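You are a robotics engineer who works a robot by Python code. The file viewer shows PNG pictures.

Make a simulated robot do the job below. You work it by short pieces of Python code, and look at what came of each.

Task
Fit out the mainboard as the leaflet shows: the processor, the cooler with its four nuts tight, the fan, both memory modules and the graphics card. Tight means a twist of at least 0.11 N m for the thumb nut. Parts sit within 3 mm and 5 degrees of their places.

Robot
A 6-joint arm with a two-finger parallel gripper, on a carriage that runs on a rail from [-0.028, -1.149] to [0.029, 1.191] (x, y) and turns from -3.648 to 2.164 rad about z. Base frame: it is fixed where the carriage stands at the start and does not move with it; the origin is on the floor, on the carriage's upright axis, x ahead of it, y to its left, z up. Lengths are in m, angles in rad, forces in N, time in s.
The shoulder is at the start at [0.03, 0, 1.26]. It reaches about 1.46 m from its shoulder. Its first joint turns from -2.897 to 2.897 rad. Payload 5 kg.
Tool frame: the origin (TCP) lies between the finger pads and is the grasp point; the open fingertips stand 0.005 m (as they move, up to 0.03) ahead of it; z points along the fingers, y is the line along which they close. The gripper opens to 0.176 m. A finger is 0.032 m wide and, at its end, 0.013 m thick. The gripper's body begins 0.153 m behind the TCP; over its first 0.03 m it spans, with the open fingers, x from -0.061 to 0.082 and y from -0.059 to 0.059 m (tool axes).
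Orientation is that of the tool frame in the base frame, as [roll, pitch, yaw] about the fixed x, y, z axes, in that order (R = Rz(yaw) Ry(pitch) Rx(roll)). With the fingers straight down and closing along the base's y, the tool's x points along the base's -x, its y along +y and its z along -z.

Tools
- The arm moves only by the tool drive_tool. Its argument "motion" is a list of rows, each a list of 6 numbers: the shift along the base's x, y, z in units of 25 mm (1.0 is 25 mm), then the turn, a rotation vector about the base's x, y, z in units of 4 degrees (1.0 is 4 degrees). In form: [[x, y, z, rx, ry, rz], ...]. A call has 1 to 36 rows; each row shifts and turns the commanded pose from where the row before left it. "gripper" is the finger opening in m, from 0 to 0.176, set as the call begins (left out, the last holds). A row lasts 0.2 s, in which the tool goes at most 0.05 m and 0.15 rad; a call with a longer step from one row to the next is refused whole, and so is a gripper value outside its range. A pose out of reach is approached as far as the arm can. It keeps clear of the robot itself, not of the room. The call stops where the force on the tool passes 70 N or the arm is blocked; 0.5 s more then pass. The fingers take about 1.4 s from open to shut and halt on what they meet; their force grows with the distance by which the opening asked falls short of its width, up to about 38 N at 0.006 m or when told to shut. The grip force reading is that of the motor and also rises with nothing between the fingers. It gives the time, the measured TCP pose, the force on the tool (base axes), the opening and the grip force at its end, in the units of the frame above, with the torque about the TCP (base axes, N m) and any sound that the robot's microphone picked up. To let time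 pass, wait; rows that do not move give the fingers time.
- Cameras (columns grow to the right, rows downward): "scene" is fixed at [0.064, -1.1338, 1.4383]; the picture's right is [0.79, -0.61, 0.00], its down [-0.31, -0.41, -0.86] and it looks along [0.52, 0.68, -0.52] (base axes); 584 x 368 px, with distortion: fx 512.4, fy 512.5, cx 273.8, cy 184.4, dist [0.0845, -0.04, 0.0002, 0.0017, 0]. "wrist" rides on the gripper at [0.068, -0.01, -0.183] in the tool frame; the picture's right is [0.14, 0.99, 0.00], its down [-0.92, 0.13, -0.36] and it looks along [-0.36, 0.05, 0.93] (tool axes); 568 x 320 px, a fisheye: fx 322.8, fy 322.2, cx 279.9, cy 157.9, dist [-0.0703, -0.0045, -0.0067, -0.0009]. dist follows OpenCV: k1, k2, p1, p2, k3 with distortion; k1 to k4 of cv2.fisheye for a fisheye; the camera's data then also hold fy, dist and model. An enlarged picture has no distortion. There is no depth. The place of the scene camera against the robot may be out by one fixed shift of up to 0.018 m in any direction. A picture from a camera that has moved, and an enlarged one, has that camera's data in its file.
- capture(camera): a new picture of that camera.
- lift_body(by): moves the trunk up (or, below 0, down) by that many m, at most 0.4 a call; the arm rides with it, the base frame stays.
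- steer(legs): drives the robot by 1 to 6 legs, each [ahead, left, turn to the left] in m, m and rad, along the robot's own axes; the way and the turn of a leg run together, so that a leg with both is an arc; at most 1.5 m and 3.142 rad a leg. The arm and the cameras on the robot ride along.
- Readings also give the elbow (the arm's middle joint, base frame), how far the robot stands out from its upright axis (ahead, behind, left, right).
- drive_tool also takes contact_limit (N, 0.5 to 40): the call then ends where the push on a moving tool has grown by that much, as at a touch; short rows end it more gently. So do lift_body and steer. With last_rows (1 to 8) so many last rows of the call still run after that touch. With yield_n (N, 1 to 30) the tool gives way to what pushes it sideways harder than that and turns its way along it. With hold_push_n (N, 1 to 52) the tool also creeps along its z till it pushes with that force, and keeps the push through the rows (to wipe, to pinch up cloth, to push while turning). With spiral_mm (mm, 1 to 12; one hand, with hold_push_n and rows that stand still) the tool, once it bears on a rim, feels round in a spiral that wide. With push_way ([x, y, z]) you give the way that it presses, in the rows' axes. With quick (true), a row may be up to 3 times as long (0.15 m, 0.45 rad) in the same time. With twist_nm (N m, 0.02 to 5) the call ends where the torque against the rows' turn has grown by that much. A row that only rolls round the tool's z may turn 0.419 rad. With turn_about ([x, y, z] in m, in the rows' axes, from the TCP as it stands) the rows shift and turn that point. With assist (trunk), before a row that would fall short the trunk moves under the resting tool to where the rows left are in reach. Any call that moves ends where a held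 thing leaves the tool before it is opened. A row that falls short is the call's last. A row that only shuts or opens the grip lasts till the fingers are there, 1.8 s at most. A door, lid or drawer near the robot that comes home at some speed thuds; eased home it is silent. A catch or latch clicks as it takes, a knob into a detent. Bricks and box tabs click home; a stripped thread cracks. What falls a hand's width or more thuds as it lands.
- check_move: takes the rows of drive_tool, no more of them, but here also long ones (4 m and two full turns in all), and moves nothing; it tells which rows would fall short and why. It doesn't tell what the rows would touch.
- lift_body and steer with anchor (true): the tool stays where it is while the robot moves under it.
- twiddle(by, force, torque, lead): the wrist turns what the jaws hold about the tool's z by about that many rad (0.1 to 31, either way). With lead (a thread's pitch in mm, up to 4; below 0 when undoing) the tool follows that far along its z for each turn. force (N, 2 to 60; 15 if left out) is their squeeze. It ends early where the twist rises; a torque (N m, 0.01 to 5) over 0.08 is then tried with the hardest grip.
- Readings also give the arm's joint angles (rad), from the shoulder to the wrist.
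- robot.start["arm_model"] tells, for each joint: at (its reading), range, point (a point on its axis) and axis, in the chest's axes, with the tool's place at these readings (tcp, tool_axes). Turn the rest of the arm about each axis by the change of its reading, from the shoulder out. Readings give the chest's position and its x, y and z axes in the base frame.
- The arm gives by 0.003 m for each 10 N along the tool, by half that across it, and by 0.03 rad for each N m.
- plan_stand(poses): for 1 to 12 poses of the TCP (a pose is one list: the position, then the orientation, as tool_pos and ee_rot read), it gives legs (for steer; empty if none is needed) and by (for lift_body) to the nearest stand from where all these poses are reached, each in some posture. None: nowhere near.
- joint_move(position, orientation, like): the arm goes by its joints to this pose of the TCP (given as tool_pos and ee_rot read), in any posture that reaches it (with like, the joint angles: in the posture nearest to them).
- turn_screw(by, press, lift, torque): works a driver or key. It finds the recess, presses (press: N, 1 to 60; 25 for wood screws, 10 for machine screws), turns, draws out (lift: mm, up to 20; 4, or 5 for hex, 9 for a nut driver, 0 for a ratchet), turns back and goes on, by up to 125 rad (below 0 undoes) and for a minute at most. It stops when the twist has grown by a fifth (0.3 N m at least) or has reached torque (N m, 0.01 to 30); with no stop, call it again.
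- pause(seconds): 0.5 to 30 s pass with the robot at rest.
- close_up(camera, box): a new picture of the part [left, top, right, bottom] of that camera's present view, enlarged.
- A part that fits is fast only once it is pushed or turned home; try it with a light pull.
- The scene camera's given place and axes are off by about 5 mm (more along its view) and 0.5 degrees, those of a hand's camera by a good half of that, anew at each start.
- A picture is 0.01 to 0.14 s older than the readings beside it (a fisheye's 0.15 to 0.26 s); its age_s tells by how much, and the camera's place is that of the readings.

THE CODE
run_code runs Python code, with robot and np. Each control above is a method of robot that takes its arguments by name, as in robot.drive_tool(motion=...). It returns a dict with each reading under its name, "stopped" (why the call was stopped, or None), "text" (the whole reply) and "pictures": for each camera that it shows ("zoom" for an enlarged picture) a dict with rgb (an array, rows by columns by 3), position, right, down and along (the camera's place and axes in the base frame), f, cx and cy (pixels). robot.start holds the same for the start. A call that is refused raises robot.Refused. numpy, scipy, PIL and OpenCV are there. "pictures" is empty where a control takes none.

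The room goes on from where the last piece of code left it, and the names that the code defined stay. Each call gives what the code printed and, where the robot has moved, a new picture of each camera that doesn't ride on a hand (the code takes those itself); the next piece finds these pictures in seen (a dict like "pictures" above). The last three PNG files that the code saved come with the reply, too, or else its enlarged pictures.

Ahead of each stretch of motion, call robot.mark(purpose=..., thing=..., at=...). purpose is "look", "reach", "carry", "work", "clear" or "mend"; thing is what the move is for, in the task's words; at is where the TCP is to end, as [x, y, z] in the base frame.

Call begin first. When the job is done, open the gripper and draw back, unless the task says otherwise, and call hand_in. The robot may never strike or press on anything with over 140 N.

Request:
begin()

```text
The code runs in /workdir/runs/start0.
time_s: 0.0
tool_pos: [0.0598, -0.6541, 1.1251]
ee_rot: [-3.141, 0.001, -3.141]
force: [-0.5, 0.0, 0.1]
torque: [0.0, 0.01, -0.02]
width: 0.1761
gripper_force: 0.1
joint angles: [1.524, 0.487, 0.0, 2.032, 0.0, 0.623, -1.524]
elbow: [0.0443, -0.3439, 1.8128]
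trunk travel left (down, up): [-0.227, 0.123]
robot x, y, heading: [0.0018, 0.0001, 0.002]
stands out: [0.247, 0.247, 1.424, 1.382]
chest position: [0.0003, 0.0002, 1.2591]
chest axes: [[1.0, 0.0, 0.0], [0.0, 1.0, 0.0], [0.0, 0.0, 1.0]]
at 0 s; pictures: scene
```

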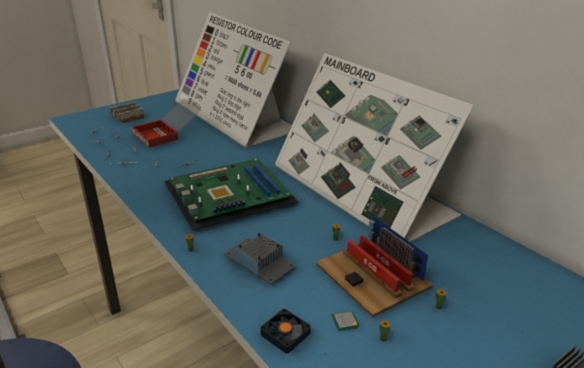

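```python
import json
print({k:(v if k not in('pictures',) else {c:{kk:vv for kk,vv in p.items() if kk!='rgb'} for c,p in v.items()}) for k,v in robot.start.items()})
r=robot.close_up(camera="scene", box=[270,45,480,245])
print(r['text'])
print({k:v for k,v in r['pictures']['zoom'].items() if k!='rgb'}, r['pictures']['zoom']['rgb'].shape)
r=robot.close_up(camera="scene", box=[155,145,305,240])
r=robot.close_up(camera="scene", box=[215,210,455,360])
```

```text
{'stopped': None, 'text': 'time_s: 0.0\ntool_pos: [0.0598, -0.6541, 1.1251]\nee_rot: [-3.141, 0.001, -3.141]\nforce: [-0.5, 0.0, 0.1]\ntorque: [0.0, 0.01, -0.02]\nwidth: 0.1761\ngripper_force: 0.1\njoint angles: [1.524, 0.487, 0.0, 2.032, 0.0, 0.623, -1.524]\nelbow: [0.0443, -0.3439, 1.8128]\ntrunk travel left (down, up): [-0.227, 0.123]\nrobot x, y, heading: [0.0018, 0.0001, 0.002]\nstands out: [0.247, 0.247, 1.424, 1.382]\nchest position: [0.0003, 0.0002, 1.2591]\nchest axes: [[1.0, 0.0, 0.0], [0.0, 1.0, 0.0], [0.0, 0.0, 1.0]]', 'time_s': 0.0, 'tool_pos': [0.0598, -0.6541, 1.1251], 'ee_rot': [-3.141, 0.001, -3.141], 'force': [-0.5, 0.0, 0.1], 'torque': [0.0, 0.01, -0.02], 'width': 0.1761, 'gripper_force': 0.1, 'joint angles': [1.524, 0.487, 0.0, 2.032, 0.0, 0.623, -1.524], 'elbow': [0.0443, -0.3439, 1.8128], 'trunk travel left (down, up)': [-0.227, 0.123], 'robot x, y, heading': [0.0018, 0.0001, 0.002], 'stands out': [0.247, 0.247, 1.424, 1.382], 'chest position': [0.0003, 0.0002, 1.2591], 'chest axes': [[1.0, 0.0, 0.0], [0.0, 1.0, 0.0], [0.0, 0.0, 1.0]], 'pictures': {'scene': {'position': array([ 0.064 , -1.1338,  1.4383]), 'right': array([ 0.7935, -0.6086,  0.    ]), 'down': array([-0.314 , -0.4094, -0.8566]), 'along': array([ 0.5213,  0.6797, -0.516 ]), 'f': 512.4, 'cx': 273.8, 'cy': 184.4, 'fy': 512.5, 'dist':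 array([ 0.0845, -0.04  ,  0.0002,  0.0017,  0.    ]), 'model': 'radial', 'age_s': 0.078}, 'wrist': {'position': array([-0.0068, -0.6627,  1.3072]), 'right': array([-1.385e-01,  9.904e-01,  8.000e-04]), 'down': array([0.9233, 0.1289, 0.3618]), 'along': array([ 0.3581,  0.0508, -0.9323]), 'f': 322.8, 'cx': 279.9, 'cy': 157.9, 'fy': 322.2, 'dist': array([-0.0703, -0.0045, -0.0067, -0.0009]), 'model': 'fisheye', 'age_s': 0.164}}, 'arm_model': {'at': [1.5242, 0.4866, 0.0, 2.03156, -0.00017, 0.62326, -1.52402], 'range': [[-2.86234, 2.86234], [-1.46608, 2.05949], [0.0, 0.0], [0.03491, 2.56563], [-2.86234, 2.86234], [-2.00713, 2.00713], [-3.00197, 3.00197]], 'point': [[0.03, 0.0, -0.178], [0.03, 0.0, 0.0], [0.0343, -0.0911, 0.1723], [0.046, -0.3432, 0.5531], [0.0518, -0.4675, 0.4572], [0.0606, -0.654, 0.1975], [0.0605, -0.654, 0.1275]], 'axis': [[0.0, 0.0, -1.0], [0.9989, 0.0467, 0.0], [0.0, 0.0, 0.0], [0.9989, 0.0467, 0.0], [0.0272, -0.5831, -0.8119], [0.9989, 0.0468, -0.0001], [-0.0001, 0.0, -1.0]], 'slides': [False, False, False, False, False, False, False], 'tcp': [0.0605, -0.654, -0.1355], 'tool_axes': [[-1.0, -0.0001, 0.0001], [-0.0001, 1.0, 0.0], [-0.0001, 0.0, -1.0]]}}
1.87 times; it has an f, cx and cy of its own
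{'position': array([ 0.064 , -1.1338,  1.4383]), 'right': array([ 0.7935, -0.6086,  0.    ]), 'down': array([-0.314 , -0.4094, -0.8566]), 'along': array([ 0.5213,  0.6797, -0.516 ]), 'f': 957.7, 'cx': 105.6, 'cy': 259.0, 'age_s': 0.078} (372, 584, 3)
at 0 s; pictures: 002_zoom.png, 003_zoom.png, 004_zoom.png
```

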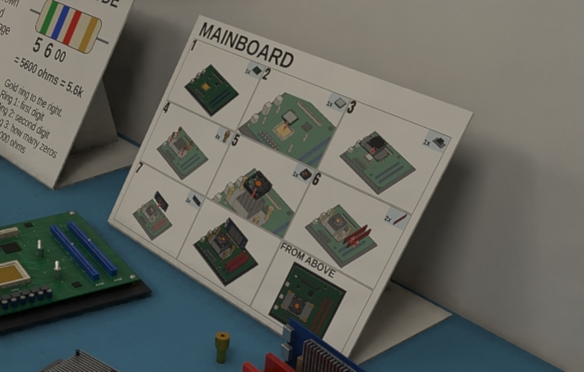

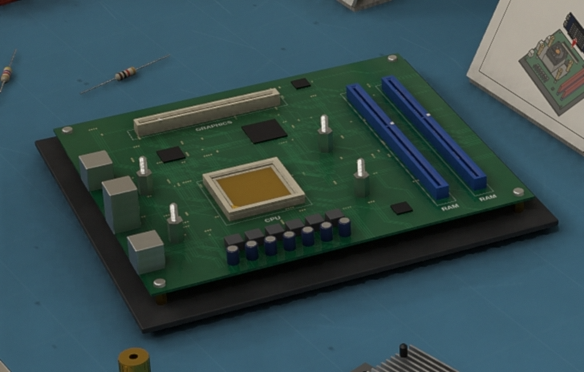

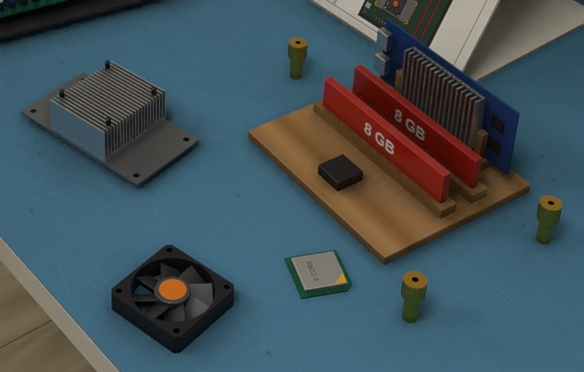

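```python
from PIL import Image
import cv2
def zoom(cam, box, name=None):
    r=robot.close_up(camera=cam, box=[float(b) for b in box])
    p=r['pictures']['zoom']
    if name: Image.fromarray(p['rgb']).save(name)
    return p
def zc(cam,u,v,z=6,name=None):
    W,H=(584,368) if cam=='scene' else (568,320)
    w=W/z/2;h=H/z/2
    return zoom(cam,[u-w,v-h,u+w,v+h],name)
def up(img,s): return cv2.resize(img,None,fx=s,fy=s,interpolation=cv2.INTER_CUBIC)
def save(img,name): Image.fromarray(img).save(name)
a=zc('scene',350,100); b=zc('scene',405,122); c=zc('scene',335,140); d=zc('scene',395,165); e=zc('scene',320,172); f=zc('scene',380,205)
save(up(np.hstack([a['rgb'],b['rgb']]),1.6),'a.png')
save(up(np.hstack([c['rgb'],d['rgb']]),1.6),'b.png')
save(up(np.hstack([e['rgb'],f['rgb']]),1.6),'c.png')
```

```text
at 0 s; pictures: a.png, b.png, c.png
```

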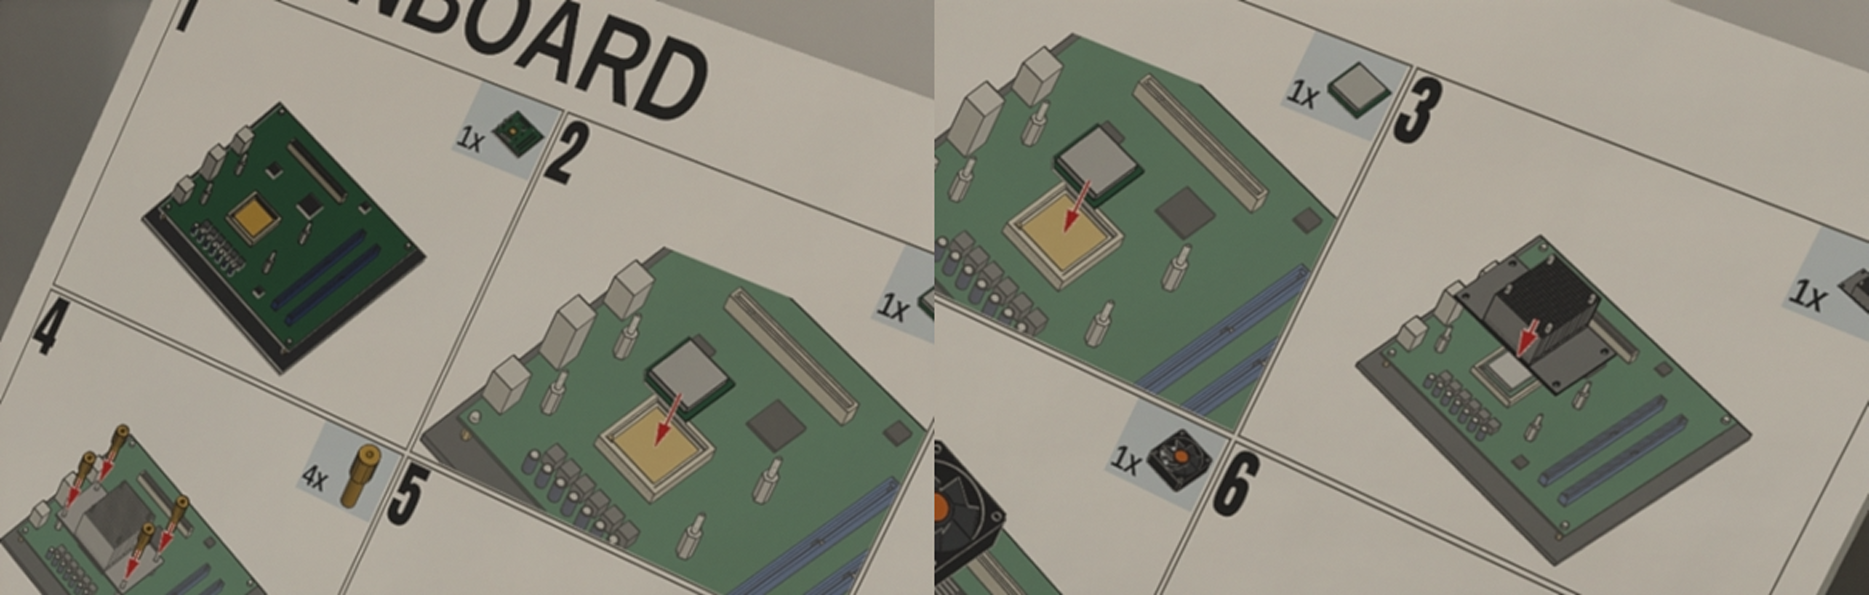

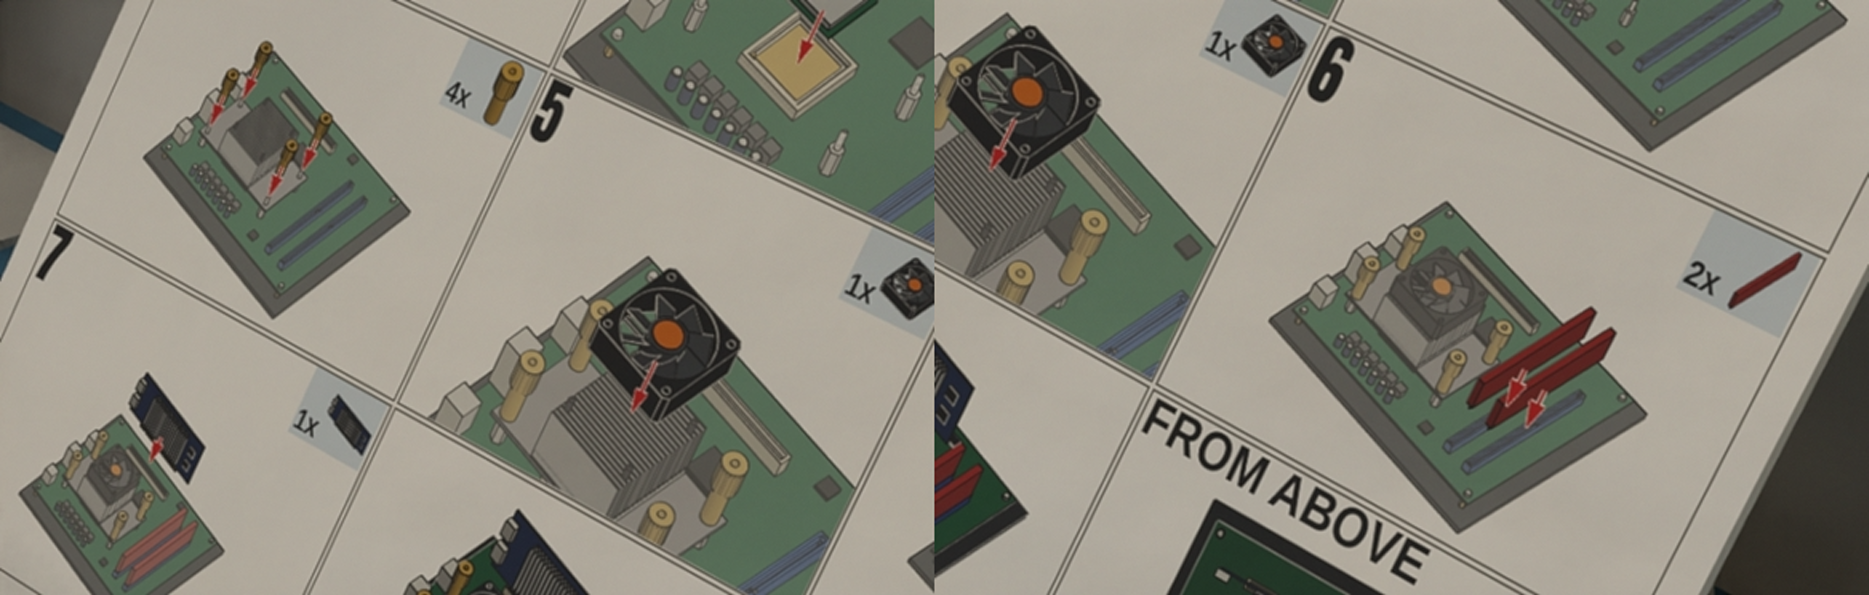

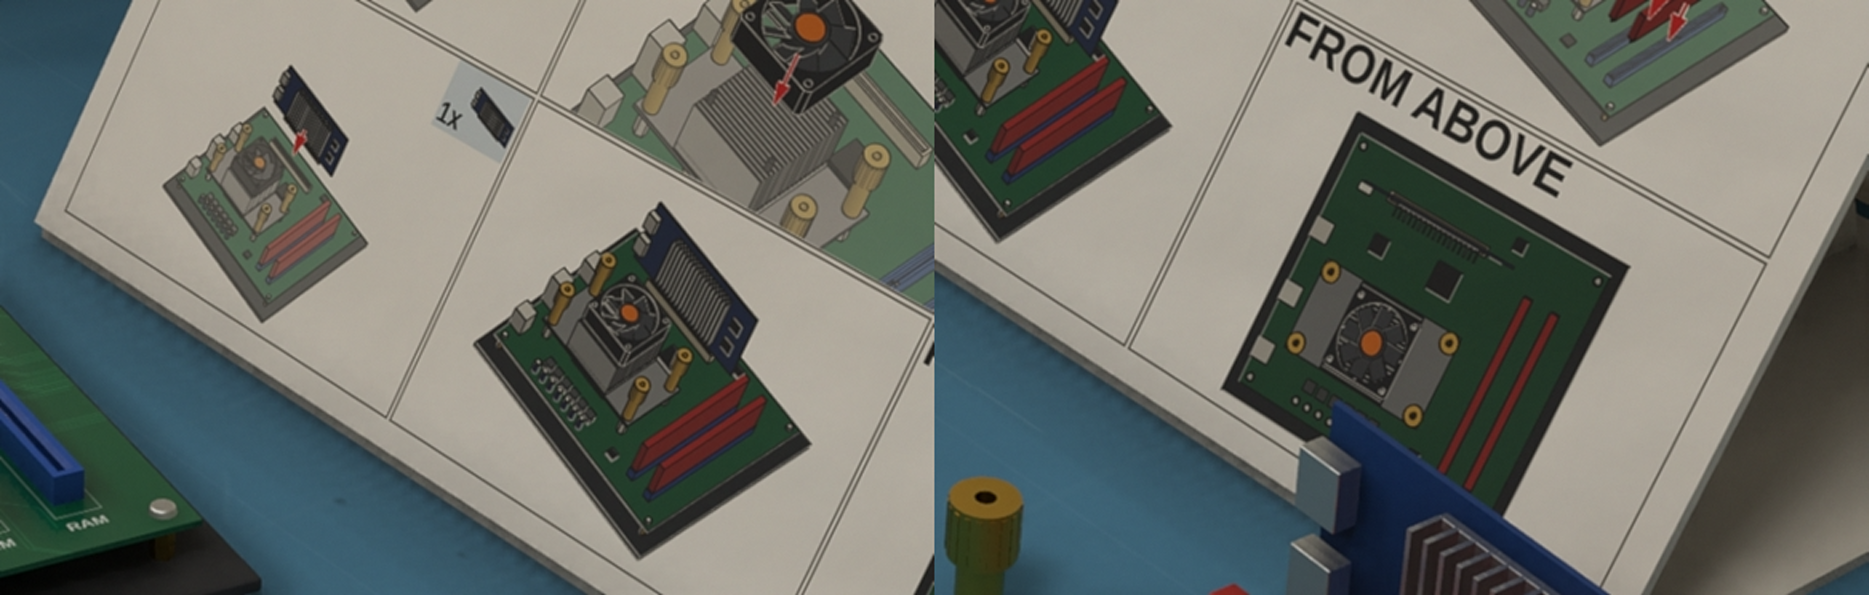

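```python
S={}
S['socket']=zc('scene',220,192); S['ram']=zc('scene',262,180); S['gfx']=zc('scene',208,175)
S['cooler']=zc('scene',260,258); S['cpu']=zc('scene',346,320); S['fan']=zc('scene',286,330)
S['rack1']=zc('scene',385,252); S['rack2']=zc('scene',385,280)
save(up(np.hstack([S['socket']['rgb'],S['ram']['rgb']]),1.6),'a.png')
save(up(np.hstack([S['cpu']['rgb'],S['cooler']['rgb']]),1.6),'b.png')
w=robot.capture(camera='wrist')['pictures']['wrist']
save(up(w['rgb'],2),'c.png')
```

```text
at 0 s; pictures: a.png, b.png, c.png
```

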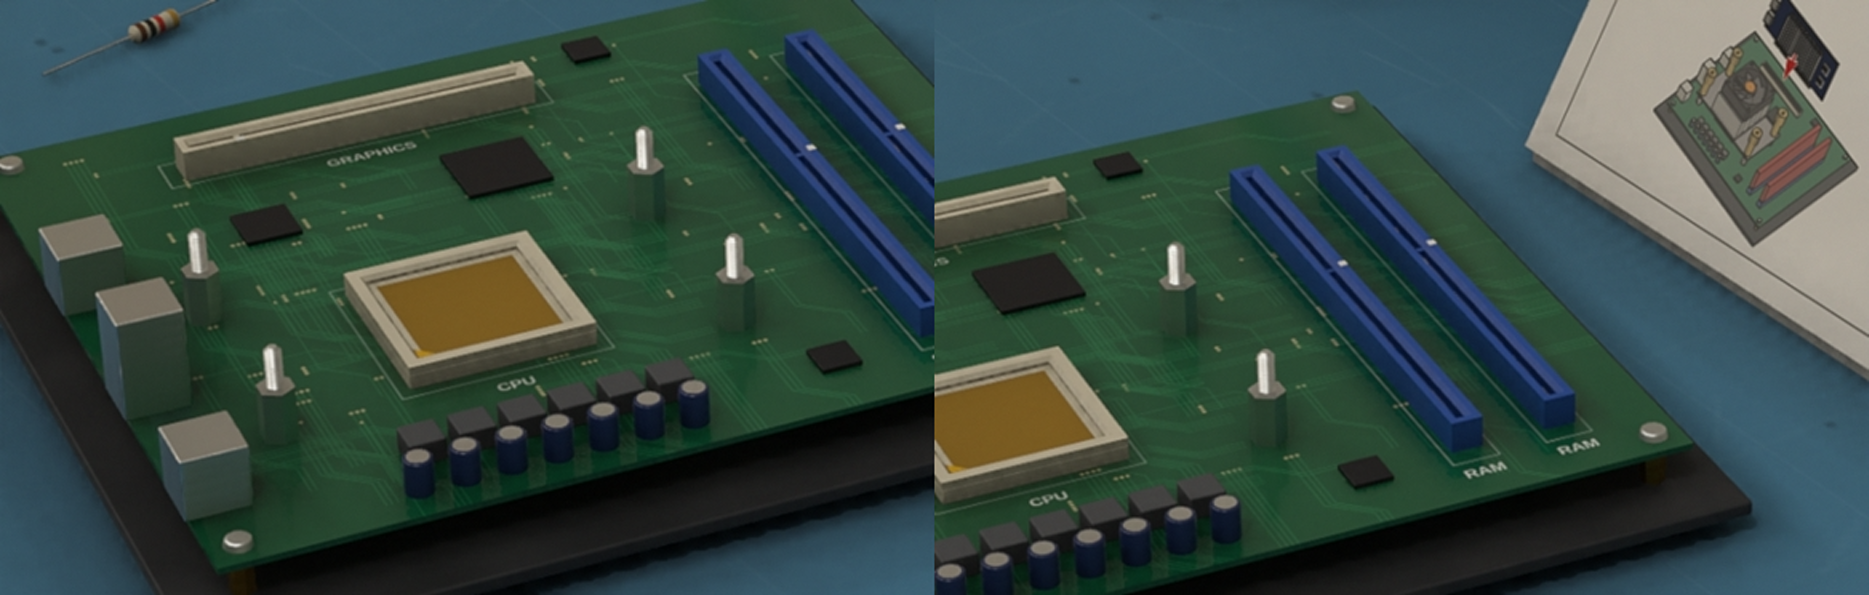

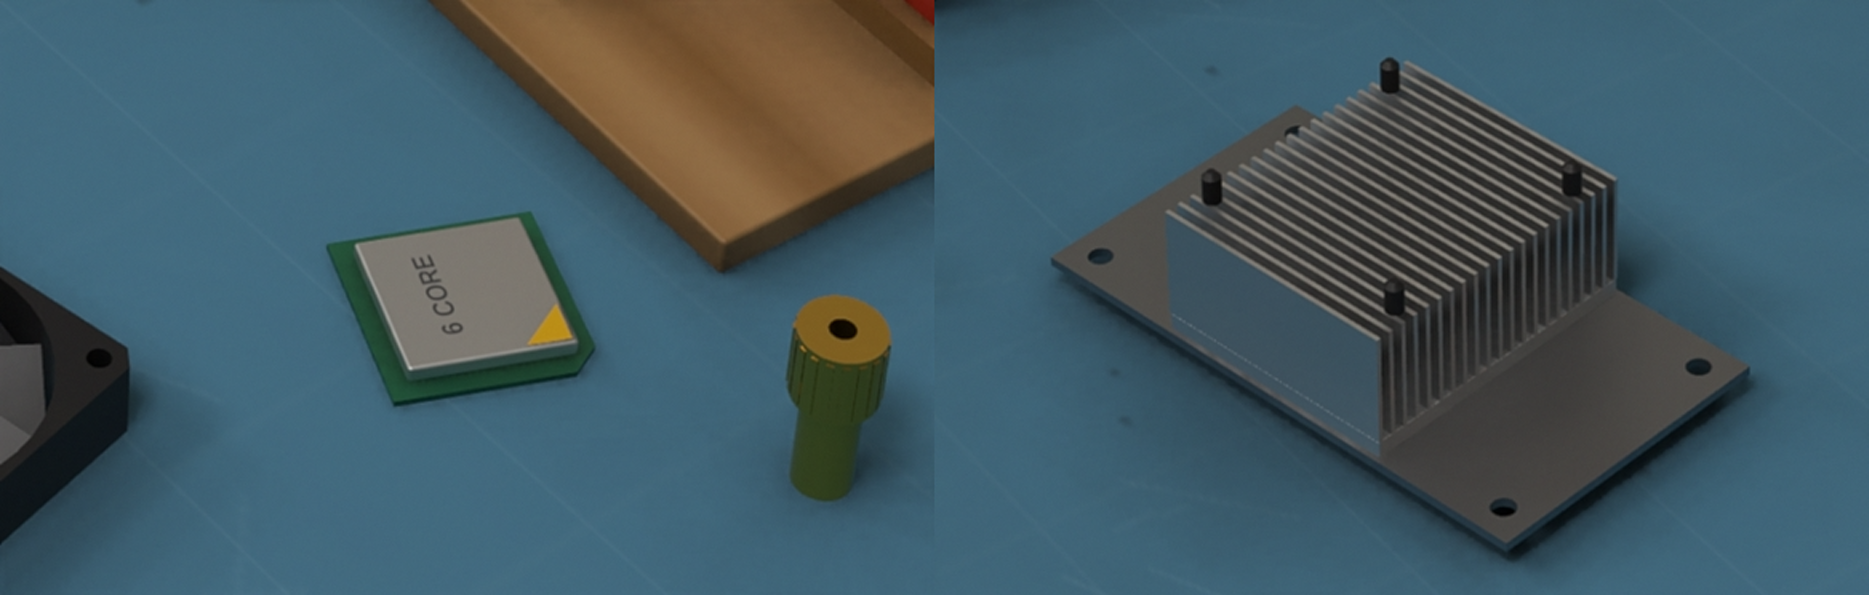

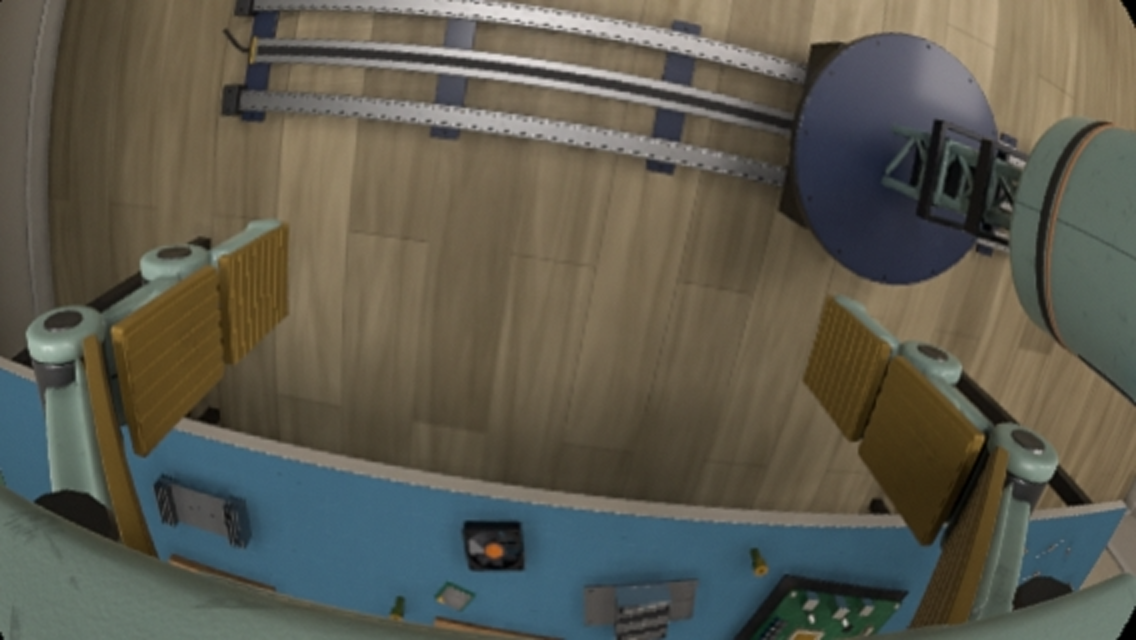

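```python
save(up(np.hstack([S['rack1']['rgb'],S['rack2']['rgb']]),1.6),'a.png')
S['far']=zc('scene',540,340,4)
save(up(np.hstack([S['fan']['rgb'],S['far']['rgb']]),1.6),'b.png')
W0={}
W0['fan']=zc('wrist',240,285,5); W0['other']=zc('wrist',105,260,5);W0['cool']=zc('wrist',345,290,5);W0['board']=zc('wrist',410,290,5)
save(up(np.vstack([np.hstack([W0['fan']['rgb'],W0['other']['rgb']]),np.hstack([W0['cool']['rgb'],W0['board']['rgb']])]),1.6),'c.png')
for k in W0: print({kk:vv for kk,vv in W0[k].items() if kk!='rgb'},W0[k]['rgb'].shape)
print({kk:vv for kk,vv in S['fan'].items() if kk!='rgb'})
```

```text
Traceback (most recent call last):
  File "code4", line 3, in <module>
    S['far']=zc('scene',540,340,4)
             ~~^^^^^^^^^^^^^^^^^^^
  File "code2", line 12, in zc
    return zoom(cam,[u-w,v-h,u+w,v+h],name)
  File "code2", line 5, in zoom
    r=robot.close_up(camera=cam, box=[float(b) for b in box])
Refused: 613.0 is not a number from 0 to 584
at 0 s; pictures: a.png
```

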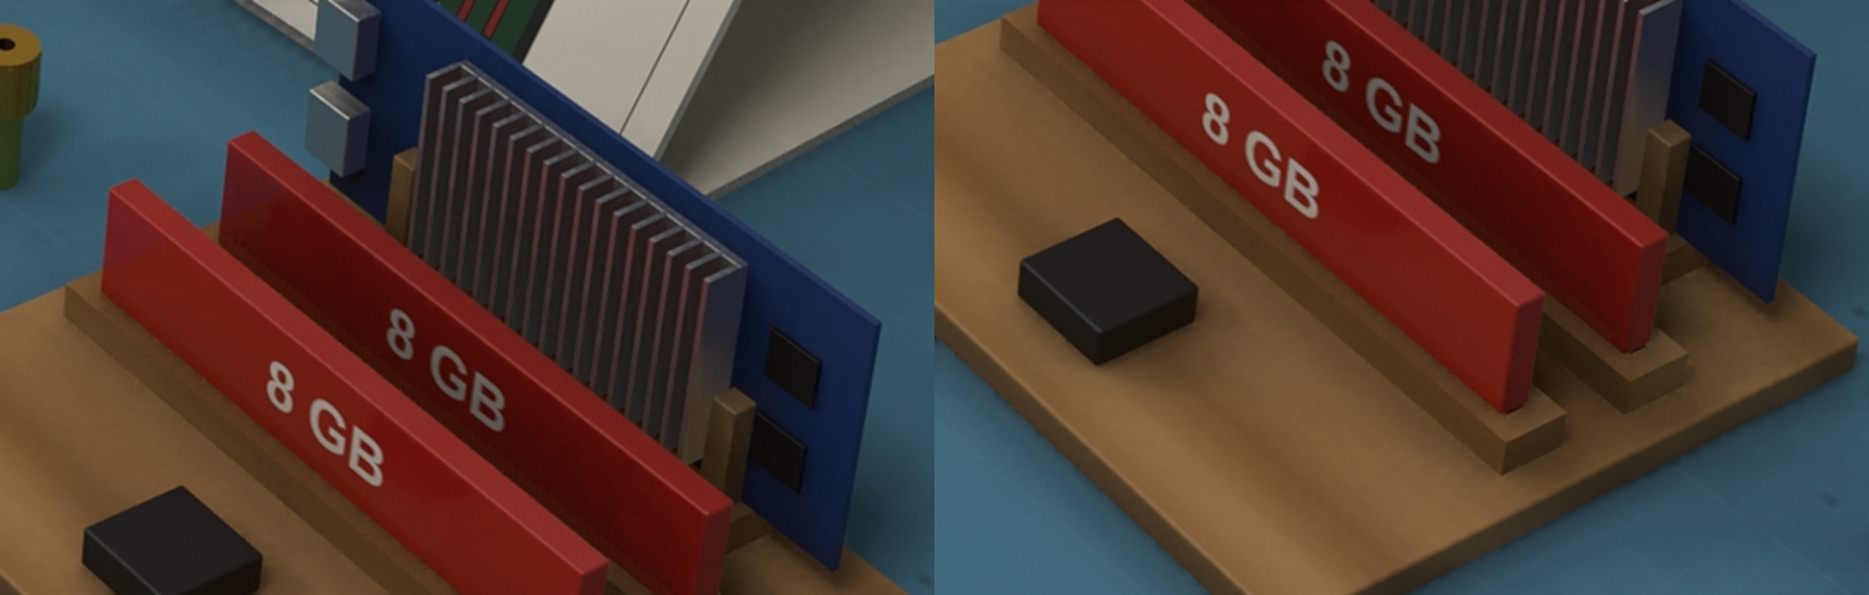

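```python
def zc(cam,u,v,z=6,name=None):
    W,H=(584,368) if cam=='scene' else (568,320)
    w=W/z/2;h=H/z/2
    u=min(max(u,w),W-w); v=min(max(v,h),H-h)
    return zoom(cam,[max(0,u-w),max(0,v-h),min(W,u+w),min(H,v+h)],name)
S['far']=zc('scene',540,340,4)
save(up(np.hstack([S['fan']['rgb'],S['far']['rgb']]),1.6),'b.png')
W0={}
W0['fan']=zc('wrist',240,285,5); W0['other']=zc('wrist',105,260,5);W0['cool']=zc('wrist',345,290,5);W0['board']=zc('wrist',410,290,5)
for k in W0: print({kk:vv for kk,vv in W0[k].items() if kk!='rgb'},W0[k]['rgb'].shape)
save(up(np.vstack([np.hstack([W0['fan']['rgb'],W0['other']['rgb']]),np.hstack([W0['cool']['rgb'],W0['board']['rgb']])]),1.6),'c.png')
print({kk:vv for kk,vv in S['fan'].items() if kk!='rgb'})
```

```text
{'position': array([-0.0068, -0.6627,  1.3072]), 'right': array([-1.385e-01,  9.904e-01,  8.000e-04]), 'down': array([0.9233, 0.1289, 0.3618]), 'along': array([ 0.3581,  0.0508, -0.9323]), 'f': 1392.5, 'cx': 486.3, 'cy': -330.5, 'age_s': 0.164} (568, 568, 3)
{'position': array([-0.0068, -0.6627,  1.3072]), 'right': array([-1.385e-01,  9.904e-01,  8.000e-04]), 'down': array([0.9233, 0.1289, 0.3618]), 'along': array([ 0.3581,  0.0508, -0.9323]), 'f': 861.9, 'cx': 908.6, 'cy': -81.3, 'age_s': 0.164} (568, 568, 3)
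{'position': array([-0.0068, -0.6627,  1.3072]), 'right': array([-1.385e-01,  9.904e-01,  8.000e-04]), 'down': array([0.9233, 0.1289, 0.3618]), 'along': array([ 0.3581,  0.0508, -0.9323]), 'f': 1324.3, 'cx': -35.7, 'cy': -327.4, 'age_s': 0.164} (568, 568, 3)
{'position': array([-0.0068, -0.6627,  1.3072]), 'right': array([-1.385e-01,  9.904e-01,  8.000e-04]), 'down': array([0.9233, 0.1289, 0.3618]), 'along': array([ 0.3581,  0.0508, -0.9323]), 'f': 1037.8, 'cx': -250.6, 'cy': -239.7, 'age_s': 0.164} (568, 568, 3)
{'position': array([ 0.064 , -1.1338,  1.4383]), 'right': array([ 0.7935, -0.6086,  0.    ]), 'down': array([-0.314 , -0.4094, -0.8566]), 'along': array([ 0.5213,  0.6797, -0.516 ]), 'f': 3088.3, 'cx': 219.1, 'cy': -684.2, 'age_s': 0.078}
at 0 s; pictures: b.png, c.png
```

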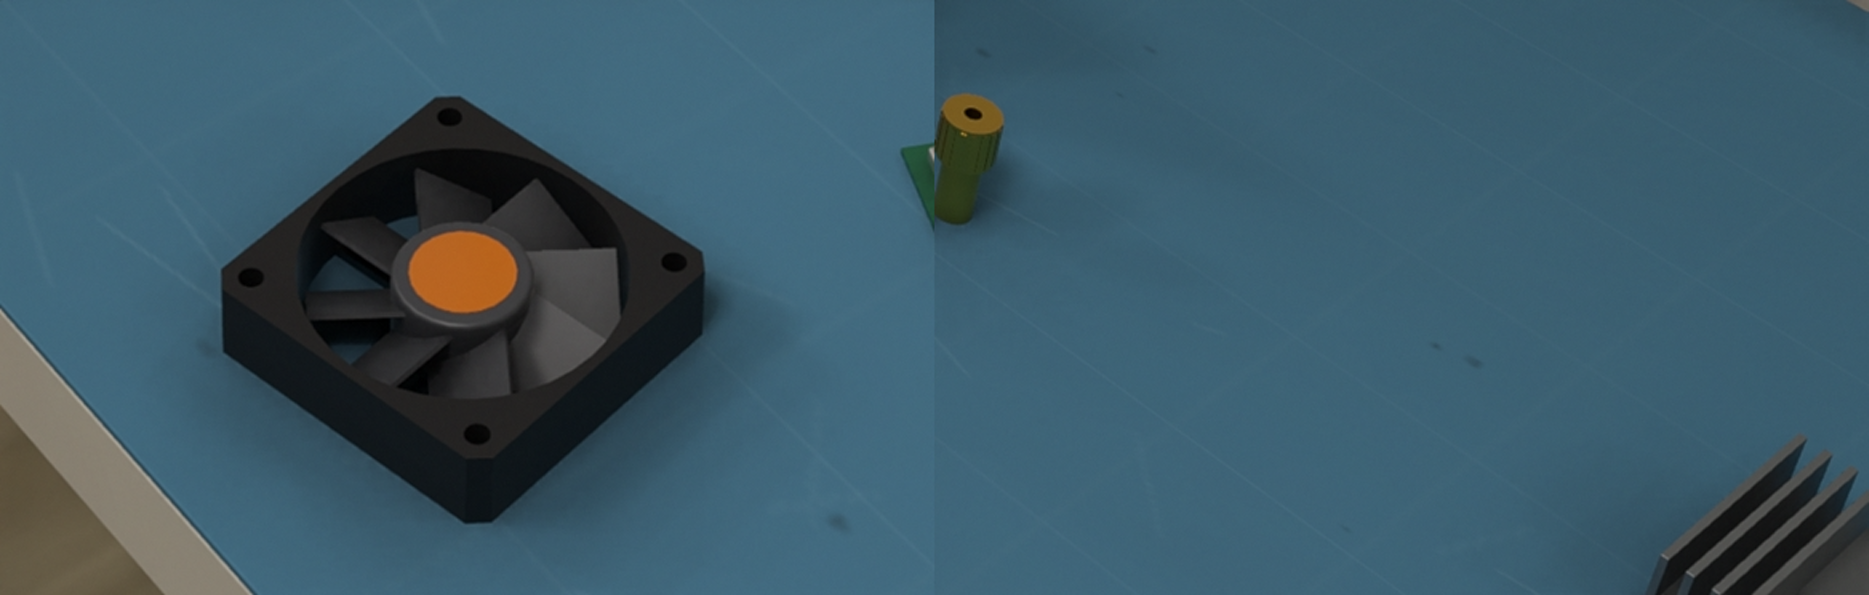

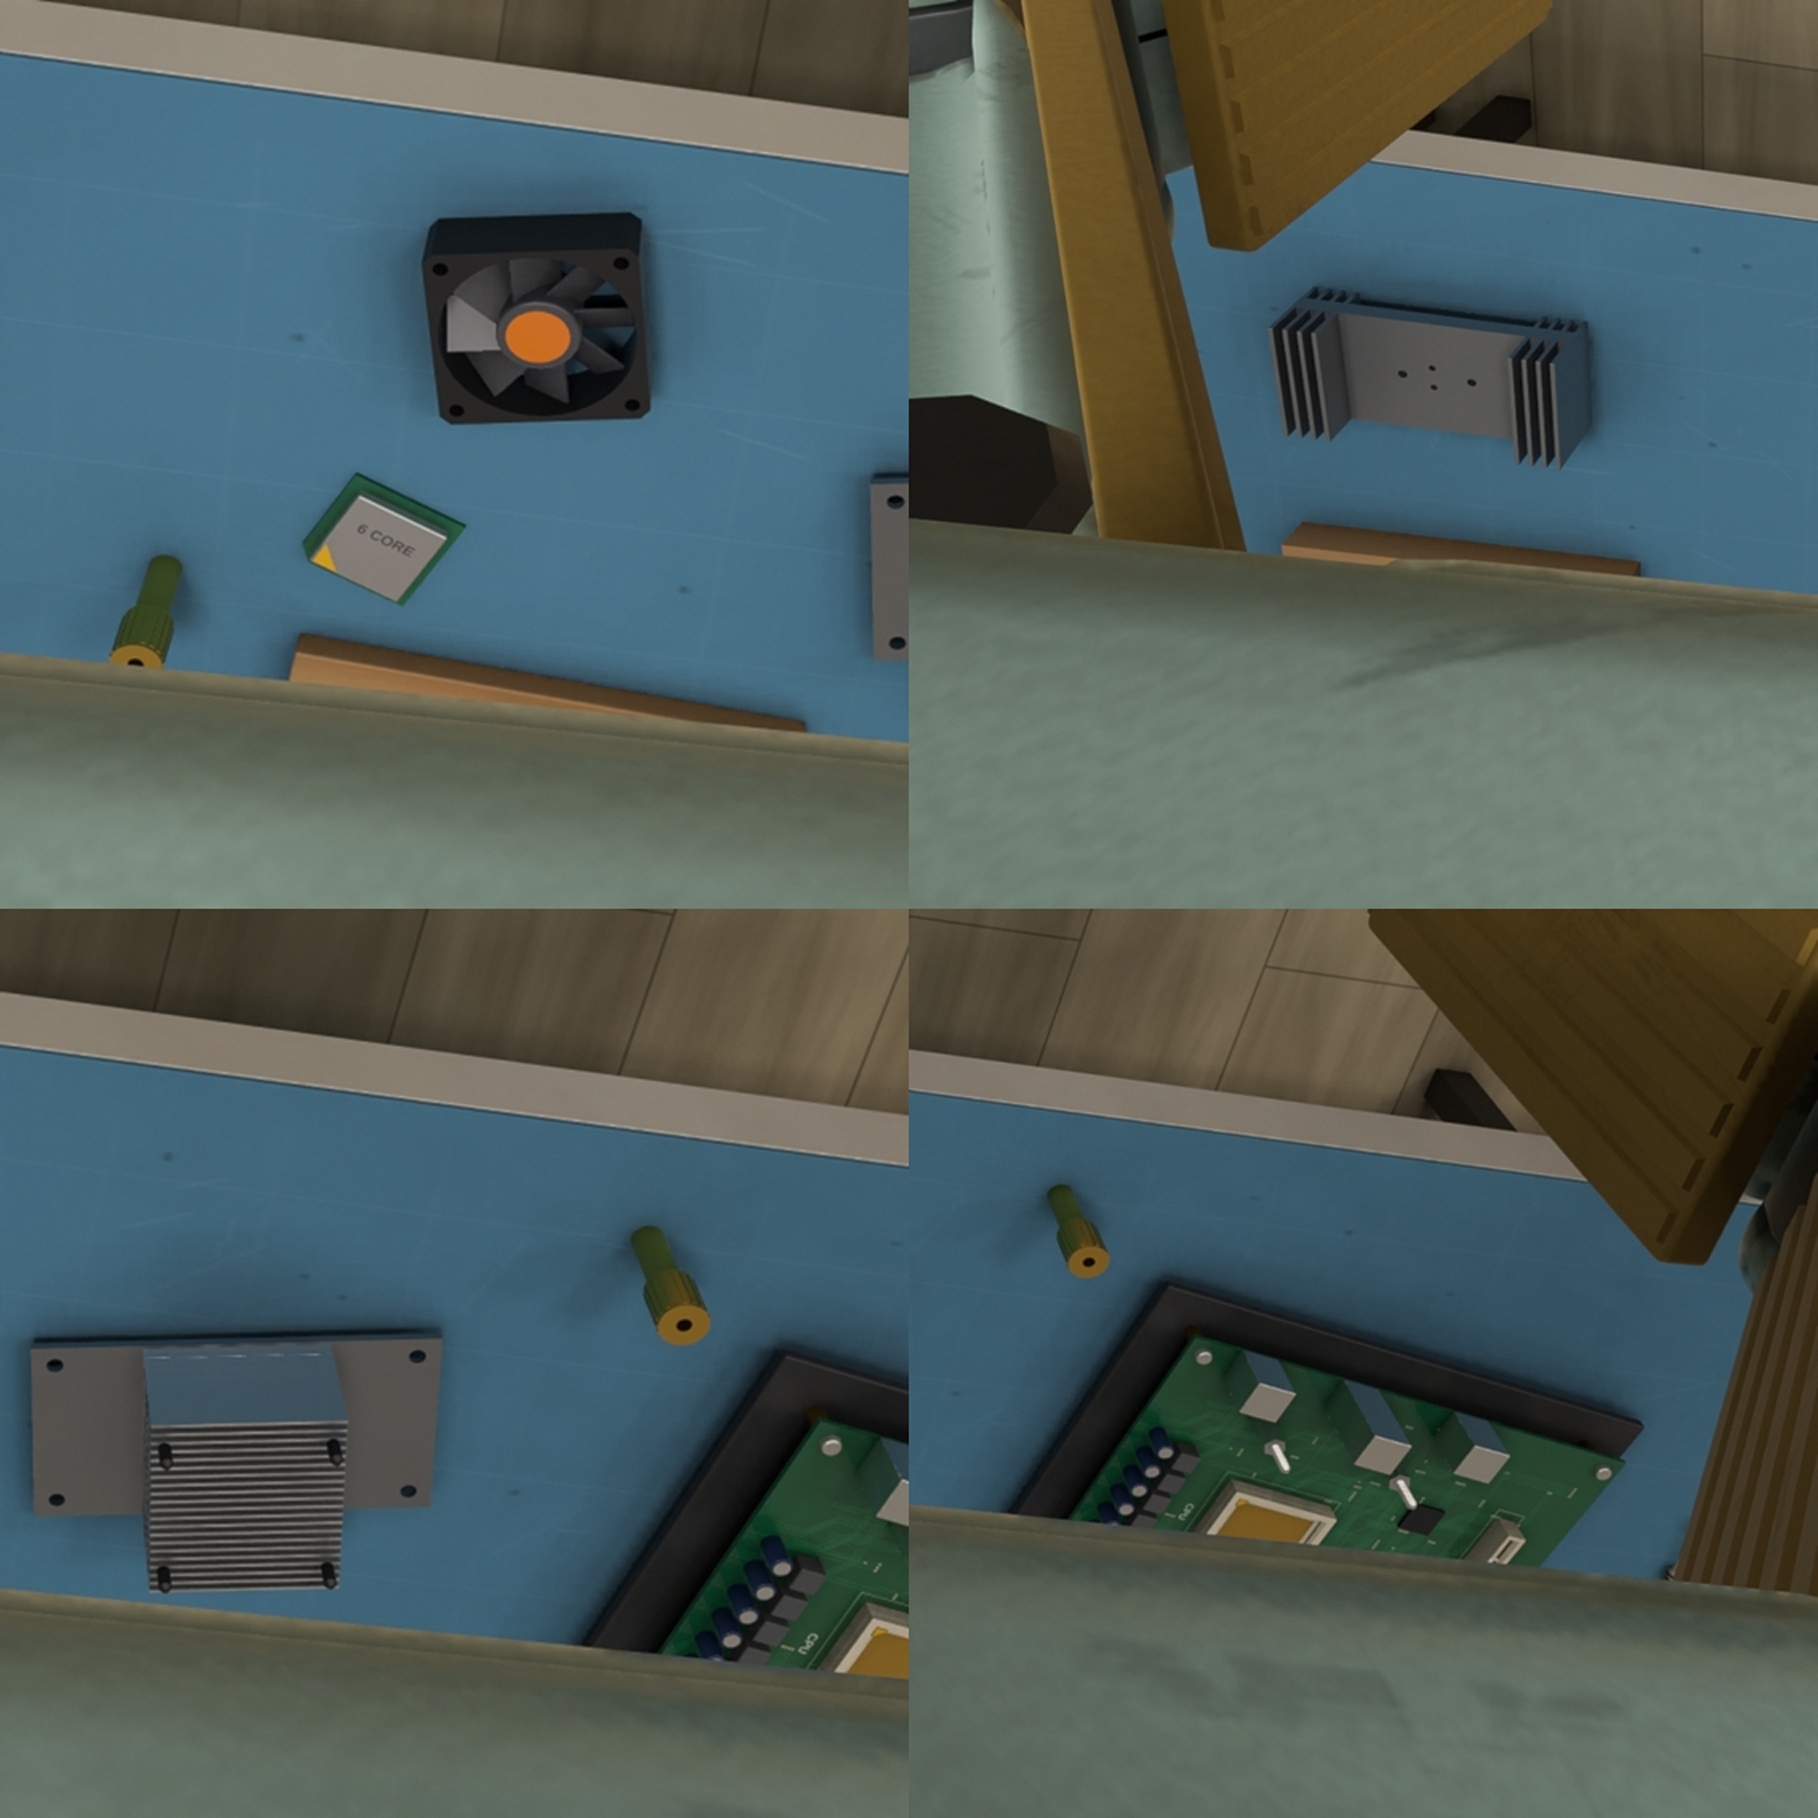

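```python
from scipy.spatial.transform import Rotation as Rot
from scipy.optimize import least_squares
np.set_printoptions(precision=4,suppress=True,linewidth=160)
def camR(p): 
    M=np.array([p['right'],p['down'],p['along']]).T
    U,_,Vt=np.linalg.svd(M); return U@Vt
def ray(p,u,v):
    d=camR(p)@np.array([(u-p['cx'])/p['f'],(v-p['cy'])/p['f'],1.0]); return np.array(p['position']),d/np.linalg.norm(d)
def tri(rs):
    A=np.zeros((3,3));b=np.zeros(3)
    for o,d in rs:
        M=np.eye(3)-np.outer(d,d);A+=M;b+=M@o
    X=np.linalg.solve(A,b)
    return X,[np.linalg.norm(np.cross(X-o,d)) for o,d in rs]
def onz(p,u,v,z):
    o,d=ray(p,u,v); return o+d*(z-o[2])/d[2]
def dn(u,v,s=1.6,ou=0,ov=0): return ((u+0.5)/s-0.5-ou,(v+0.5)/s-0.5-ov)
pairs={
'fanA':(('fan',dn(250,277)),('fan',dn(621,263))),
'fanB':(('fan',dn(477,434)),('fan',dn(440,269))),
'fanC':(('fan',dn(674,262)),('fan',dn(456,410))),
'fanD':(('fan',dn(449,117)),('fan',dn(632,405))),
'fanO':(('fan',dn(463,271)),('fan',dn(538,336))),
'cpu1':(('cpu',dn(327,245)),('fan',dn(466,525))),
'cpu2':(('cpu',dn(394,402)),('fan',dn(357,474))),
'cpu4':(('cpu',dn(531,211)),('fan',dn(402,605))),
'coolA':(('cooler',dn(1100,256,ou=584)),('cool',dn(417,1356,ov=568))),
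'coolB':(('cooler',dn(1503,507,ou=584)),('cool',dn(55,1365,ov=568))),
'coolC':(('cooler',dn(1698,367,ou=584)),('cool',dn(56,1500,ov=568))),
'screw1':(('socket',dn(237,539)),('board',dn(1204,1357,ou=568,ov=568))),
'screw2':(('socket',dn(9,162)),('board',dn(1604,1473,ou=568,ov=568))),
'nutA':(('cpu',dn(843,329)),('fan',dn(136,663))),
}
P0={}
for k,(a,b) in pairs.items():
    X,e=tri([ray(S[a[0]],*a[1]),ray(W0[b[0]],*b[1])]);P0[k]=X;print(k,X,np.round(e,4))
```

```text
fanA [ 0.4175 -0.6478  0.81  ] [0.0048 0.0048]
fanB [ 0.4273 -0.6971  0.809 ] [0.0049 0.0049]
fanC [ 0.4771 -0.6883  0.809 ] [0.0046 0.0046]
fanD [ 0.4673 -0.639   0.8099] [0.0047 0.0047]
fanO [ 0.4475 -0.6679  0.8087] [0.0046 0.0046]
cpu1 [ 0.5362 -0.6822  0.794 ] [0.0042 0.0042]
cpu2 [ 0.5205 -0.7161  0.7939] [0.0045 0.0045]
cpu4 [ 0.5706 -0.6987  0.7944] [0.0041 0.0041]
coolA [ 0.4792 -0.4482  0.8047] [0.0044 0.0044]
coolB [ 0.5002 -0.5574  0.8026] [0.0044 0.0044]
coolC [ 0.5558 -0.5483  0.8028] [0.0043 0.0043]
screw1 [ 0.4792 -0.3243  0.8232] [0.0041 0.0041]
screw2 [ 0.5149 -0.1508  0.8256] [0.0038 0.0038]
nutA [ 0.5673 -0.7711  0.8265] [0.004 0.004]
at 0 s; pictures: none, as the robot has not moved
```

```python
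import time, pickle
def proj(p,X):
    X=np.atleast_2d(X); c=(X-np.array(p['position']))@camR(p)
    x=c[:,0]/c[:,2]; y=c[:,1]/c[:,2]
    m=p.get('model')
    if m=='fisheye':
        r=np.hypot(c[:,0],c[:,1]); th=np.arctan2(r,c[:,2]); k=p['dist']
        td=th*(1+k[0]*th**2+k[1]*th**4+k[2]*th**6+k[3]*th**8)
        x=c[:,0]/np.maximum(r,1e-9)*td; y=c[:,1]/np.maximum(r,1e-9)*td
    elif m=='radial':
        k1,k2,p1,p2,k3=p['dist']; r2=x*x+y*y; s=1+k1*r2+k2*r2*r2
        x,y=x*s+2*p1*x*y+p2*(r2+2*x*x), y*s+p1*(r2+2*y*y)+2*p2*x*y
    return np.stack([p['f']*x+p['cx'],p.get('fy',p['f'])*y+p['cy']],1)
SC=robot.start['pictures']['scene']
def sray(u,v):
    K=np.array([[SC['f'],0,SC['cx']],[0,SC['fy'],SC['cy']],[0,0,1]])
    q=cv2.undistortPoints(np.array([[[u,v]]],float),K,SC['dist'])[0,0]
    return q[0]*SC['f']+SC['cx'],q[1]*SC['f']+SC['cy']
zt=0.792
for k,(u,v,z) in dict(nutB=(189,237,.8265),nutC=(336,226,.8265),nutD=(441,292,.8265),leafL=(276,165,zt),leafR=(410,241,zt),tableTL=(49,119,zt)).items():
    print(k,onz(SC,*sray(u,v),z))
for k,(s,uv,z) in dict(st1=('socket',dn(274,385),.838),st2=('socket',dn(199,267),.838),st3=('socket',dn(645,164),.838),st4=('socket',dn(735,276),.838),
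   so1=('socket',dn(345,274),.826),so2=('socket',dn(526,232),.826),so3=('socket',dn(597,325),.826),so4=('socket',dn(410,373),.826),
   g1=('socket',dn(180,145),.832),g2=('socket',dn(529,69),.832),r1a=('ram',dn(1246,171,ou=584),.83),r1b=('ram',dn(1465,420,ou=584),.83),r2a=('ram',dn(1333,150,ou=584),.83),r2b=('ram',dn(1558,396,ou=584),.83),
   m1a=('rack1',dn(123,186),.838),m1b=('rack2',dn(1533,299,ou=584),.838),m2a=('rack1',dn(241,137),.838),m2b=('rack2',dn(1655,240,ou=584),.838),card=('rack1',dn(878,323),.872)).items():
    print(k,onz(S[s],*uv,z))
t=time.time(); zc('scene',300,200); print(time.time()-t)
import os; print(os.cpu_count())
```

```text
nutB [ 0.427  -0.3856  0.8265]
nutC [ 0.6827 -0.5351  0.8265]
nutD [ 0.6918 -0.7819  0.8265]
leafL [ 0.7812 -0.2081  0.792 ]
leafR [ 0.8017 -0.6311  0.792 ]
tableTL [0.408  0.4414 0.792 ]
st1 [ 0.5021 -0.3015  0.838 ]
st2 [ 0.514 -0.247  0.838]
st3 [ 0.6231 -0.2708  0.838 ]
st4 [ 0.6107 -0.3262  0.838 ]
so1 [ 0.5489 -0.2531  0.826 ]
so2 [ 0.5934 -0.263   0.826 ]
so3 [ 0.5837 -0.3083  0.826 ]
so4 [ 0.5382 -0.2994  0.826 ]
g1 [ 0.5434 -0.1852  0.832 ]
g2 [ 0.6321 -0.2052  0.832 ]
r1a [ 0.6751 -0.2246  0.83  ]
r1b [ 0.6474 -0.3539  0.83  ]
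r2a [ 0.6991 -0.2291  0.83  ]
r2b [ 0.6712 -0.3587  0.83  ]
m1a [ 0.6585 -0.5953  0.838 ]
m1b [ 0.6465 -0.7272  0.838 ]
m2a [ 0.6887 -0.5981  0.838 ]
m2b [ 0.6764 -0.73    0.838 ]
card [ 0.7039 -0.7374  0.872 ]
0.7683355808258057
2
at 0 s; pictures: 025_zoom.png
```

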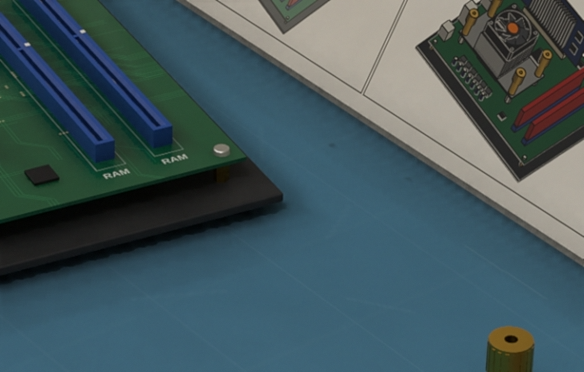

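```python
def zavg(cam,u,v,z=6,n=1):
    ps=[zc(cam,u,v,z) for _ in range(n)]
    p=dict(ps[0]); p['rgb']=np.clip(np.mean([q['rgb'].astype(np.float32) for q in ps],0)+0.5,0,255).astype(np.uint8); p['cam']=cam
    return p
for k in S: S[k]['cam']='scene'
for k in W0: W0[k]['cam']='wrist'
for k,(u,v) in dict(nutB=(189,240),nutC=(336,232),nutD=(441,298),nutA=(385,330),card=(400,245)).items(): S[k]=zavg('scene',u,v,6,2)
R0=np.diag([-1.,1.,-1.])
def Rpsi(psi): return Rot.from_euler('z',psi,degrees=True).as_matrix()@R0
def Rof(r): return Rot.from_euler('xyz',r['ee_rot']).as_matrix()
def psiof(R): return Rot.from_matrix(R@R0.T).as_euler('xyz',degrees=True)
LOG=[]
cmd={'p':np.array([0.0605,-0.654,1.1245]),'R':R0.copy()}
last=robot.start
def show(r):
    global last
    last=r
    LOG.append(({k:v for k,v in r.items() if k!='pictures'},cmd['p'].copy(),cmd['R'].copy()))
    print('t',r['time_s'],'pos',r['tool_pos'],'cmd',cmd['p'],'rot',np.round(psiof(Rof(r)),2),'F',r['force'],'T',r['torque'],'w',r['width'],'gf',r['gripper_force'],'stop',r['stopped'])
    known=('time_s','tool_pos','ee_rot','force:','torque:','width','gripper_force','joint angles','elbow','trunk travel','robot x','stands out','chest')
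    for l in r['text'].split('\n'):
        if not l.startswith(known): print('   >',l)
def plan(pts,R1=None,vmax=0.04,wmax=7.0,nmin=2,round_=0.03,rot_span=(0,1)):
    """smooth rows through pts (corners rounded), eased in and out"""
    P=[cmd['p']]+[np.array(p,float) for p in pts]
    path=[P[0]]
    for i in range(1,len(P)-1):
        a,b,c=P[i-1],P[i],P[i+1]
        la,lc=np.linalg.norm(a-b),np.linalg.norm(c-b)
        r=min(round_,la*0.5,lc*0.5)
        A=b+(a-b)/la*r;C=b+(c-b)/lc*r
        for t in np.linspace(0,1,12): path.append((1-t)**2*A+2*t*(1-t)*b+t*t*C)
    path.append(P[-1]); path=np.array(path)
    s=np.r_[0,np.cumsum(np.linalg.norm(np.diff(path,axis=0),axis=1))]; L=s[-1]
    R1=cmd['R'] if R1 is None else R1
    rv=Rot.from_matrix(R1@cmd['R'].T).as_rotvec(degrees=True)
    for n in range(nmin,37):
        t=(np.arange(n)+0.5)/n
        ramp=min(0.5,3.0/n)
        w=np.minimum(1,np.minimum(t,1-t)/ramp); w=np.sin(w*np.pi/2); f=np.r_[0,np.cumsum(w)]/w.sum()
        g=np.clip((f-rot_span[0])/(rot_span[1]-rot_span[0]),0,1)
        if np.diff(f).max()*L<=vmax and np.diff(g).max()*np.linalg.norm(rv)<=wmax: break
    Q=np.stack([np.interp(f*L,s,path[:,i]) for i in range(3)],1) if L>1e-9 else np.tile(P[0],(n+1,1))
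    rows=np.hstack([np.diff(Q,axis=0)/0.025,np.outer(np.diff(g),rv)/4.0])
    return rows,P[-1],R1
def go(pts,R1=None,gripper=None,extra=0,vmax=0.04,wmax=7.0,nmin=2,round_=0.03,rot_span=(0,1),**kw):
    if np.ndim(pts)==1: pts=[pts]
    rows,p,R=plan(pts,R1,vmax,wmax,nmin,round_,rot_span)
    rows=rows.tolist()+[[0.]*6]*extra
    if gripper is not None: kw['gripper']=gripper
    r=robot.drive_tool(motion=rows,**kw)
    cmd['p']=p.copy();cmd['R']=R.copy()
    show(r); return r
def wcam():
    r=robot.capture(camera='wrist'); p=r['pictures']['wrist']; p['cam']='wrist'; return p
def wz(X,z=6,n=1,w=None):
    w=w or WC
    u,v=proj(w,X)[0]; return zavg('wrist',u,v,z,n)
def sz(X,z=6,n=1):
    u,v=proj(SC,X)[0]; return zavg('scene',u,v,z,n)
STOPS={0:dict(r=robot.start,w=robot.start['pictures']['wrist'],cmd=(cmd['p'].copy(),cmd['R'].copy()))}
robot.mark(purpose='reach',thing='processor',at=[0.545,-0.707,0.823])
r=go([0.36,-0.687,1.05],Rpsi(-15),gripper=0.10)
WC=wcam(); STOPS[1]=dict(r=r,w=WC,cmd=(cmd['p'].copy(),cmd['R'].copy()))
print(r['text']); print({k:v for k,v in WC.items() if k!='rgb'})
save(up(WC['rgb'],2),'a.png')
```

```text
t 2.5 pos [0.359, -0.6863, 1.0495] cmd [ 0.36  -0.687  1.05 ] rot [  0.15   0.46 -14.87] F [0.4, -0.1, 0.2] T [-0.02, 0.02, -0.01] w 0.1 gf 0.0 stop None
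   > joints allow a turn about the tool's z of: [3.84, -2.094]
time_s: 2.5
tool_pos: [0.359, -0.6863, 1.0495]
ee_rot: [3.139, -0.008, 2.882]
force: [0.4, -0.1, 0.2]
torque: [-0.02, 0.02, -0.01]
width: 0.1
gripper_force: 0.0
joint angles: [1.122, 0.686, 0.0, 1.817, -0.007, 0.644, -0.853]
elbow: [0.2252, -0.4027, 1.7345]
joints allow a turn about the tool's z of: [3.84, -2.094]
trunk travel left (down, up): [-0.227, 0.123]
robot x, y, heading: [0.0018, 0.0001, 0.002]
stands out: [0.427, 0.247, 1.424, 1.382]
chest position: [0.0002, 0.0002, 1.2591]
chest axes: [[1.0, 0.0, 0.0001], [0.0, 1.0, 0.0], [-0.0001, 0.0, 1.0]]
{'position': array([ 0.2928, -0.6775,  1.234 ]), 'right': array([0.1233, 0.9923, 0.0046]), 'down': array([ 0.9269, -0.1168,  0.3565]), 'along': array([ 0.3544, -0.0398, -0.9343]), 'f': 322.8, 'cx': 279.9, 'cy': 157.9, 'fy': 322.2, 'dist': array([-0.0703, -0.0045, -0.0067, -0.0009]), 'model': 'fisheye', 'age_s': 0.175, 'cam': 'wrist'}
at 2 s; pictures: scene, a.png
```

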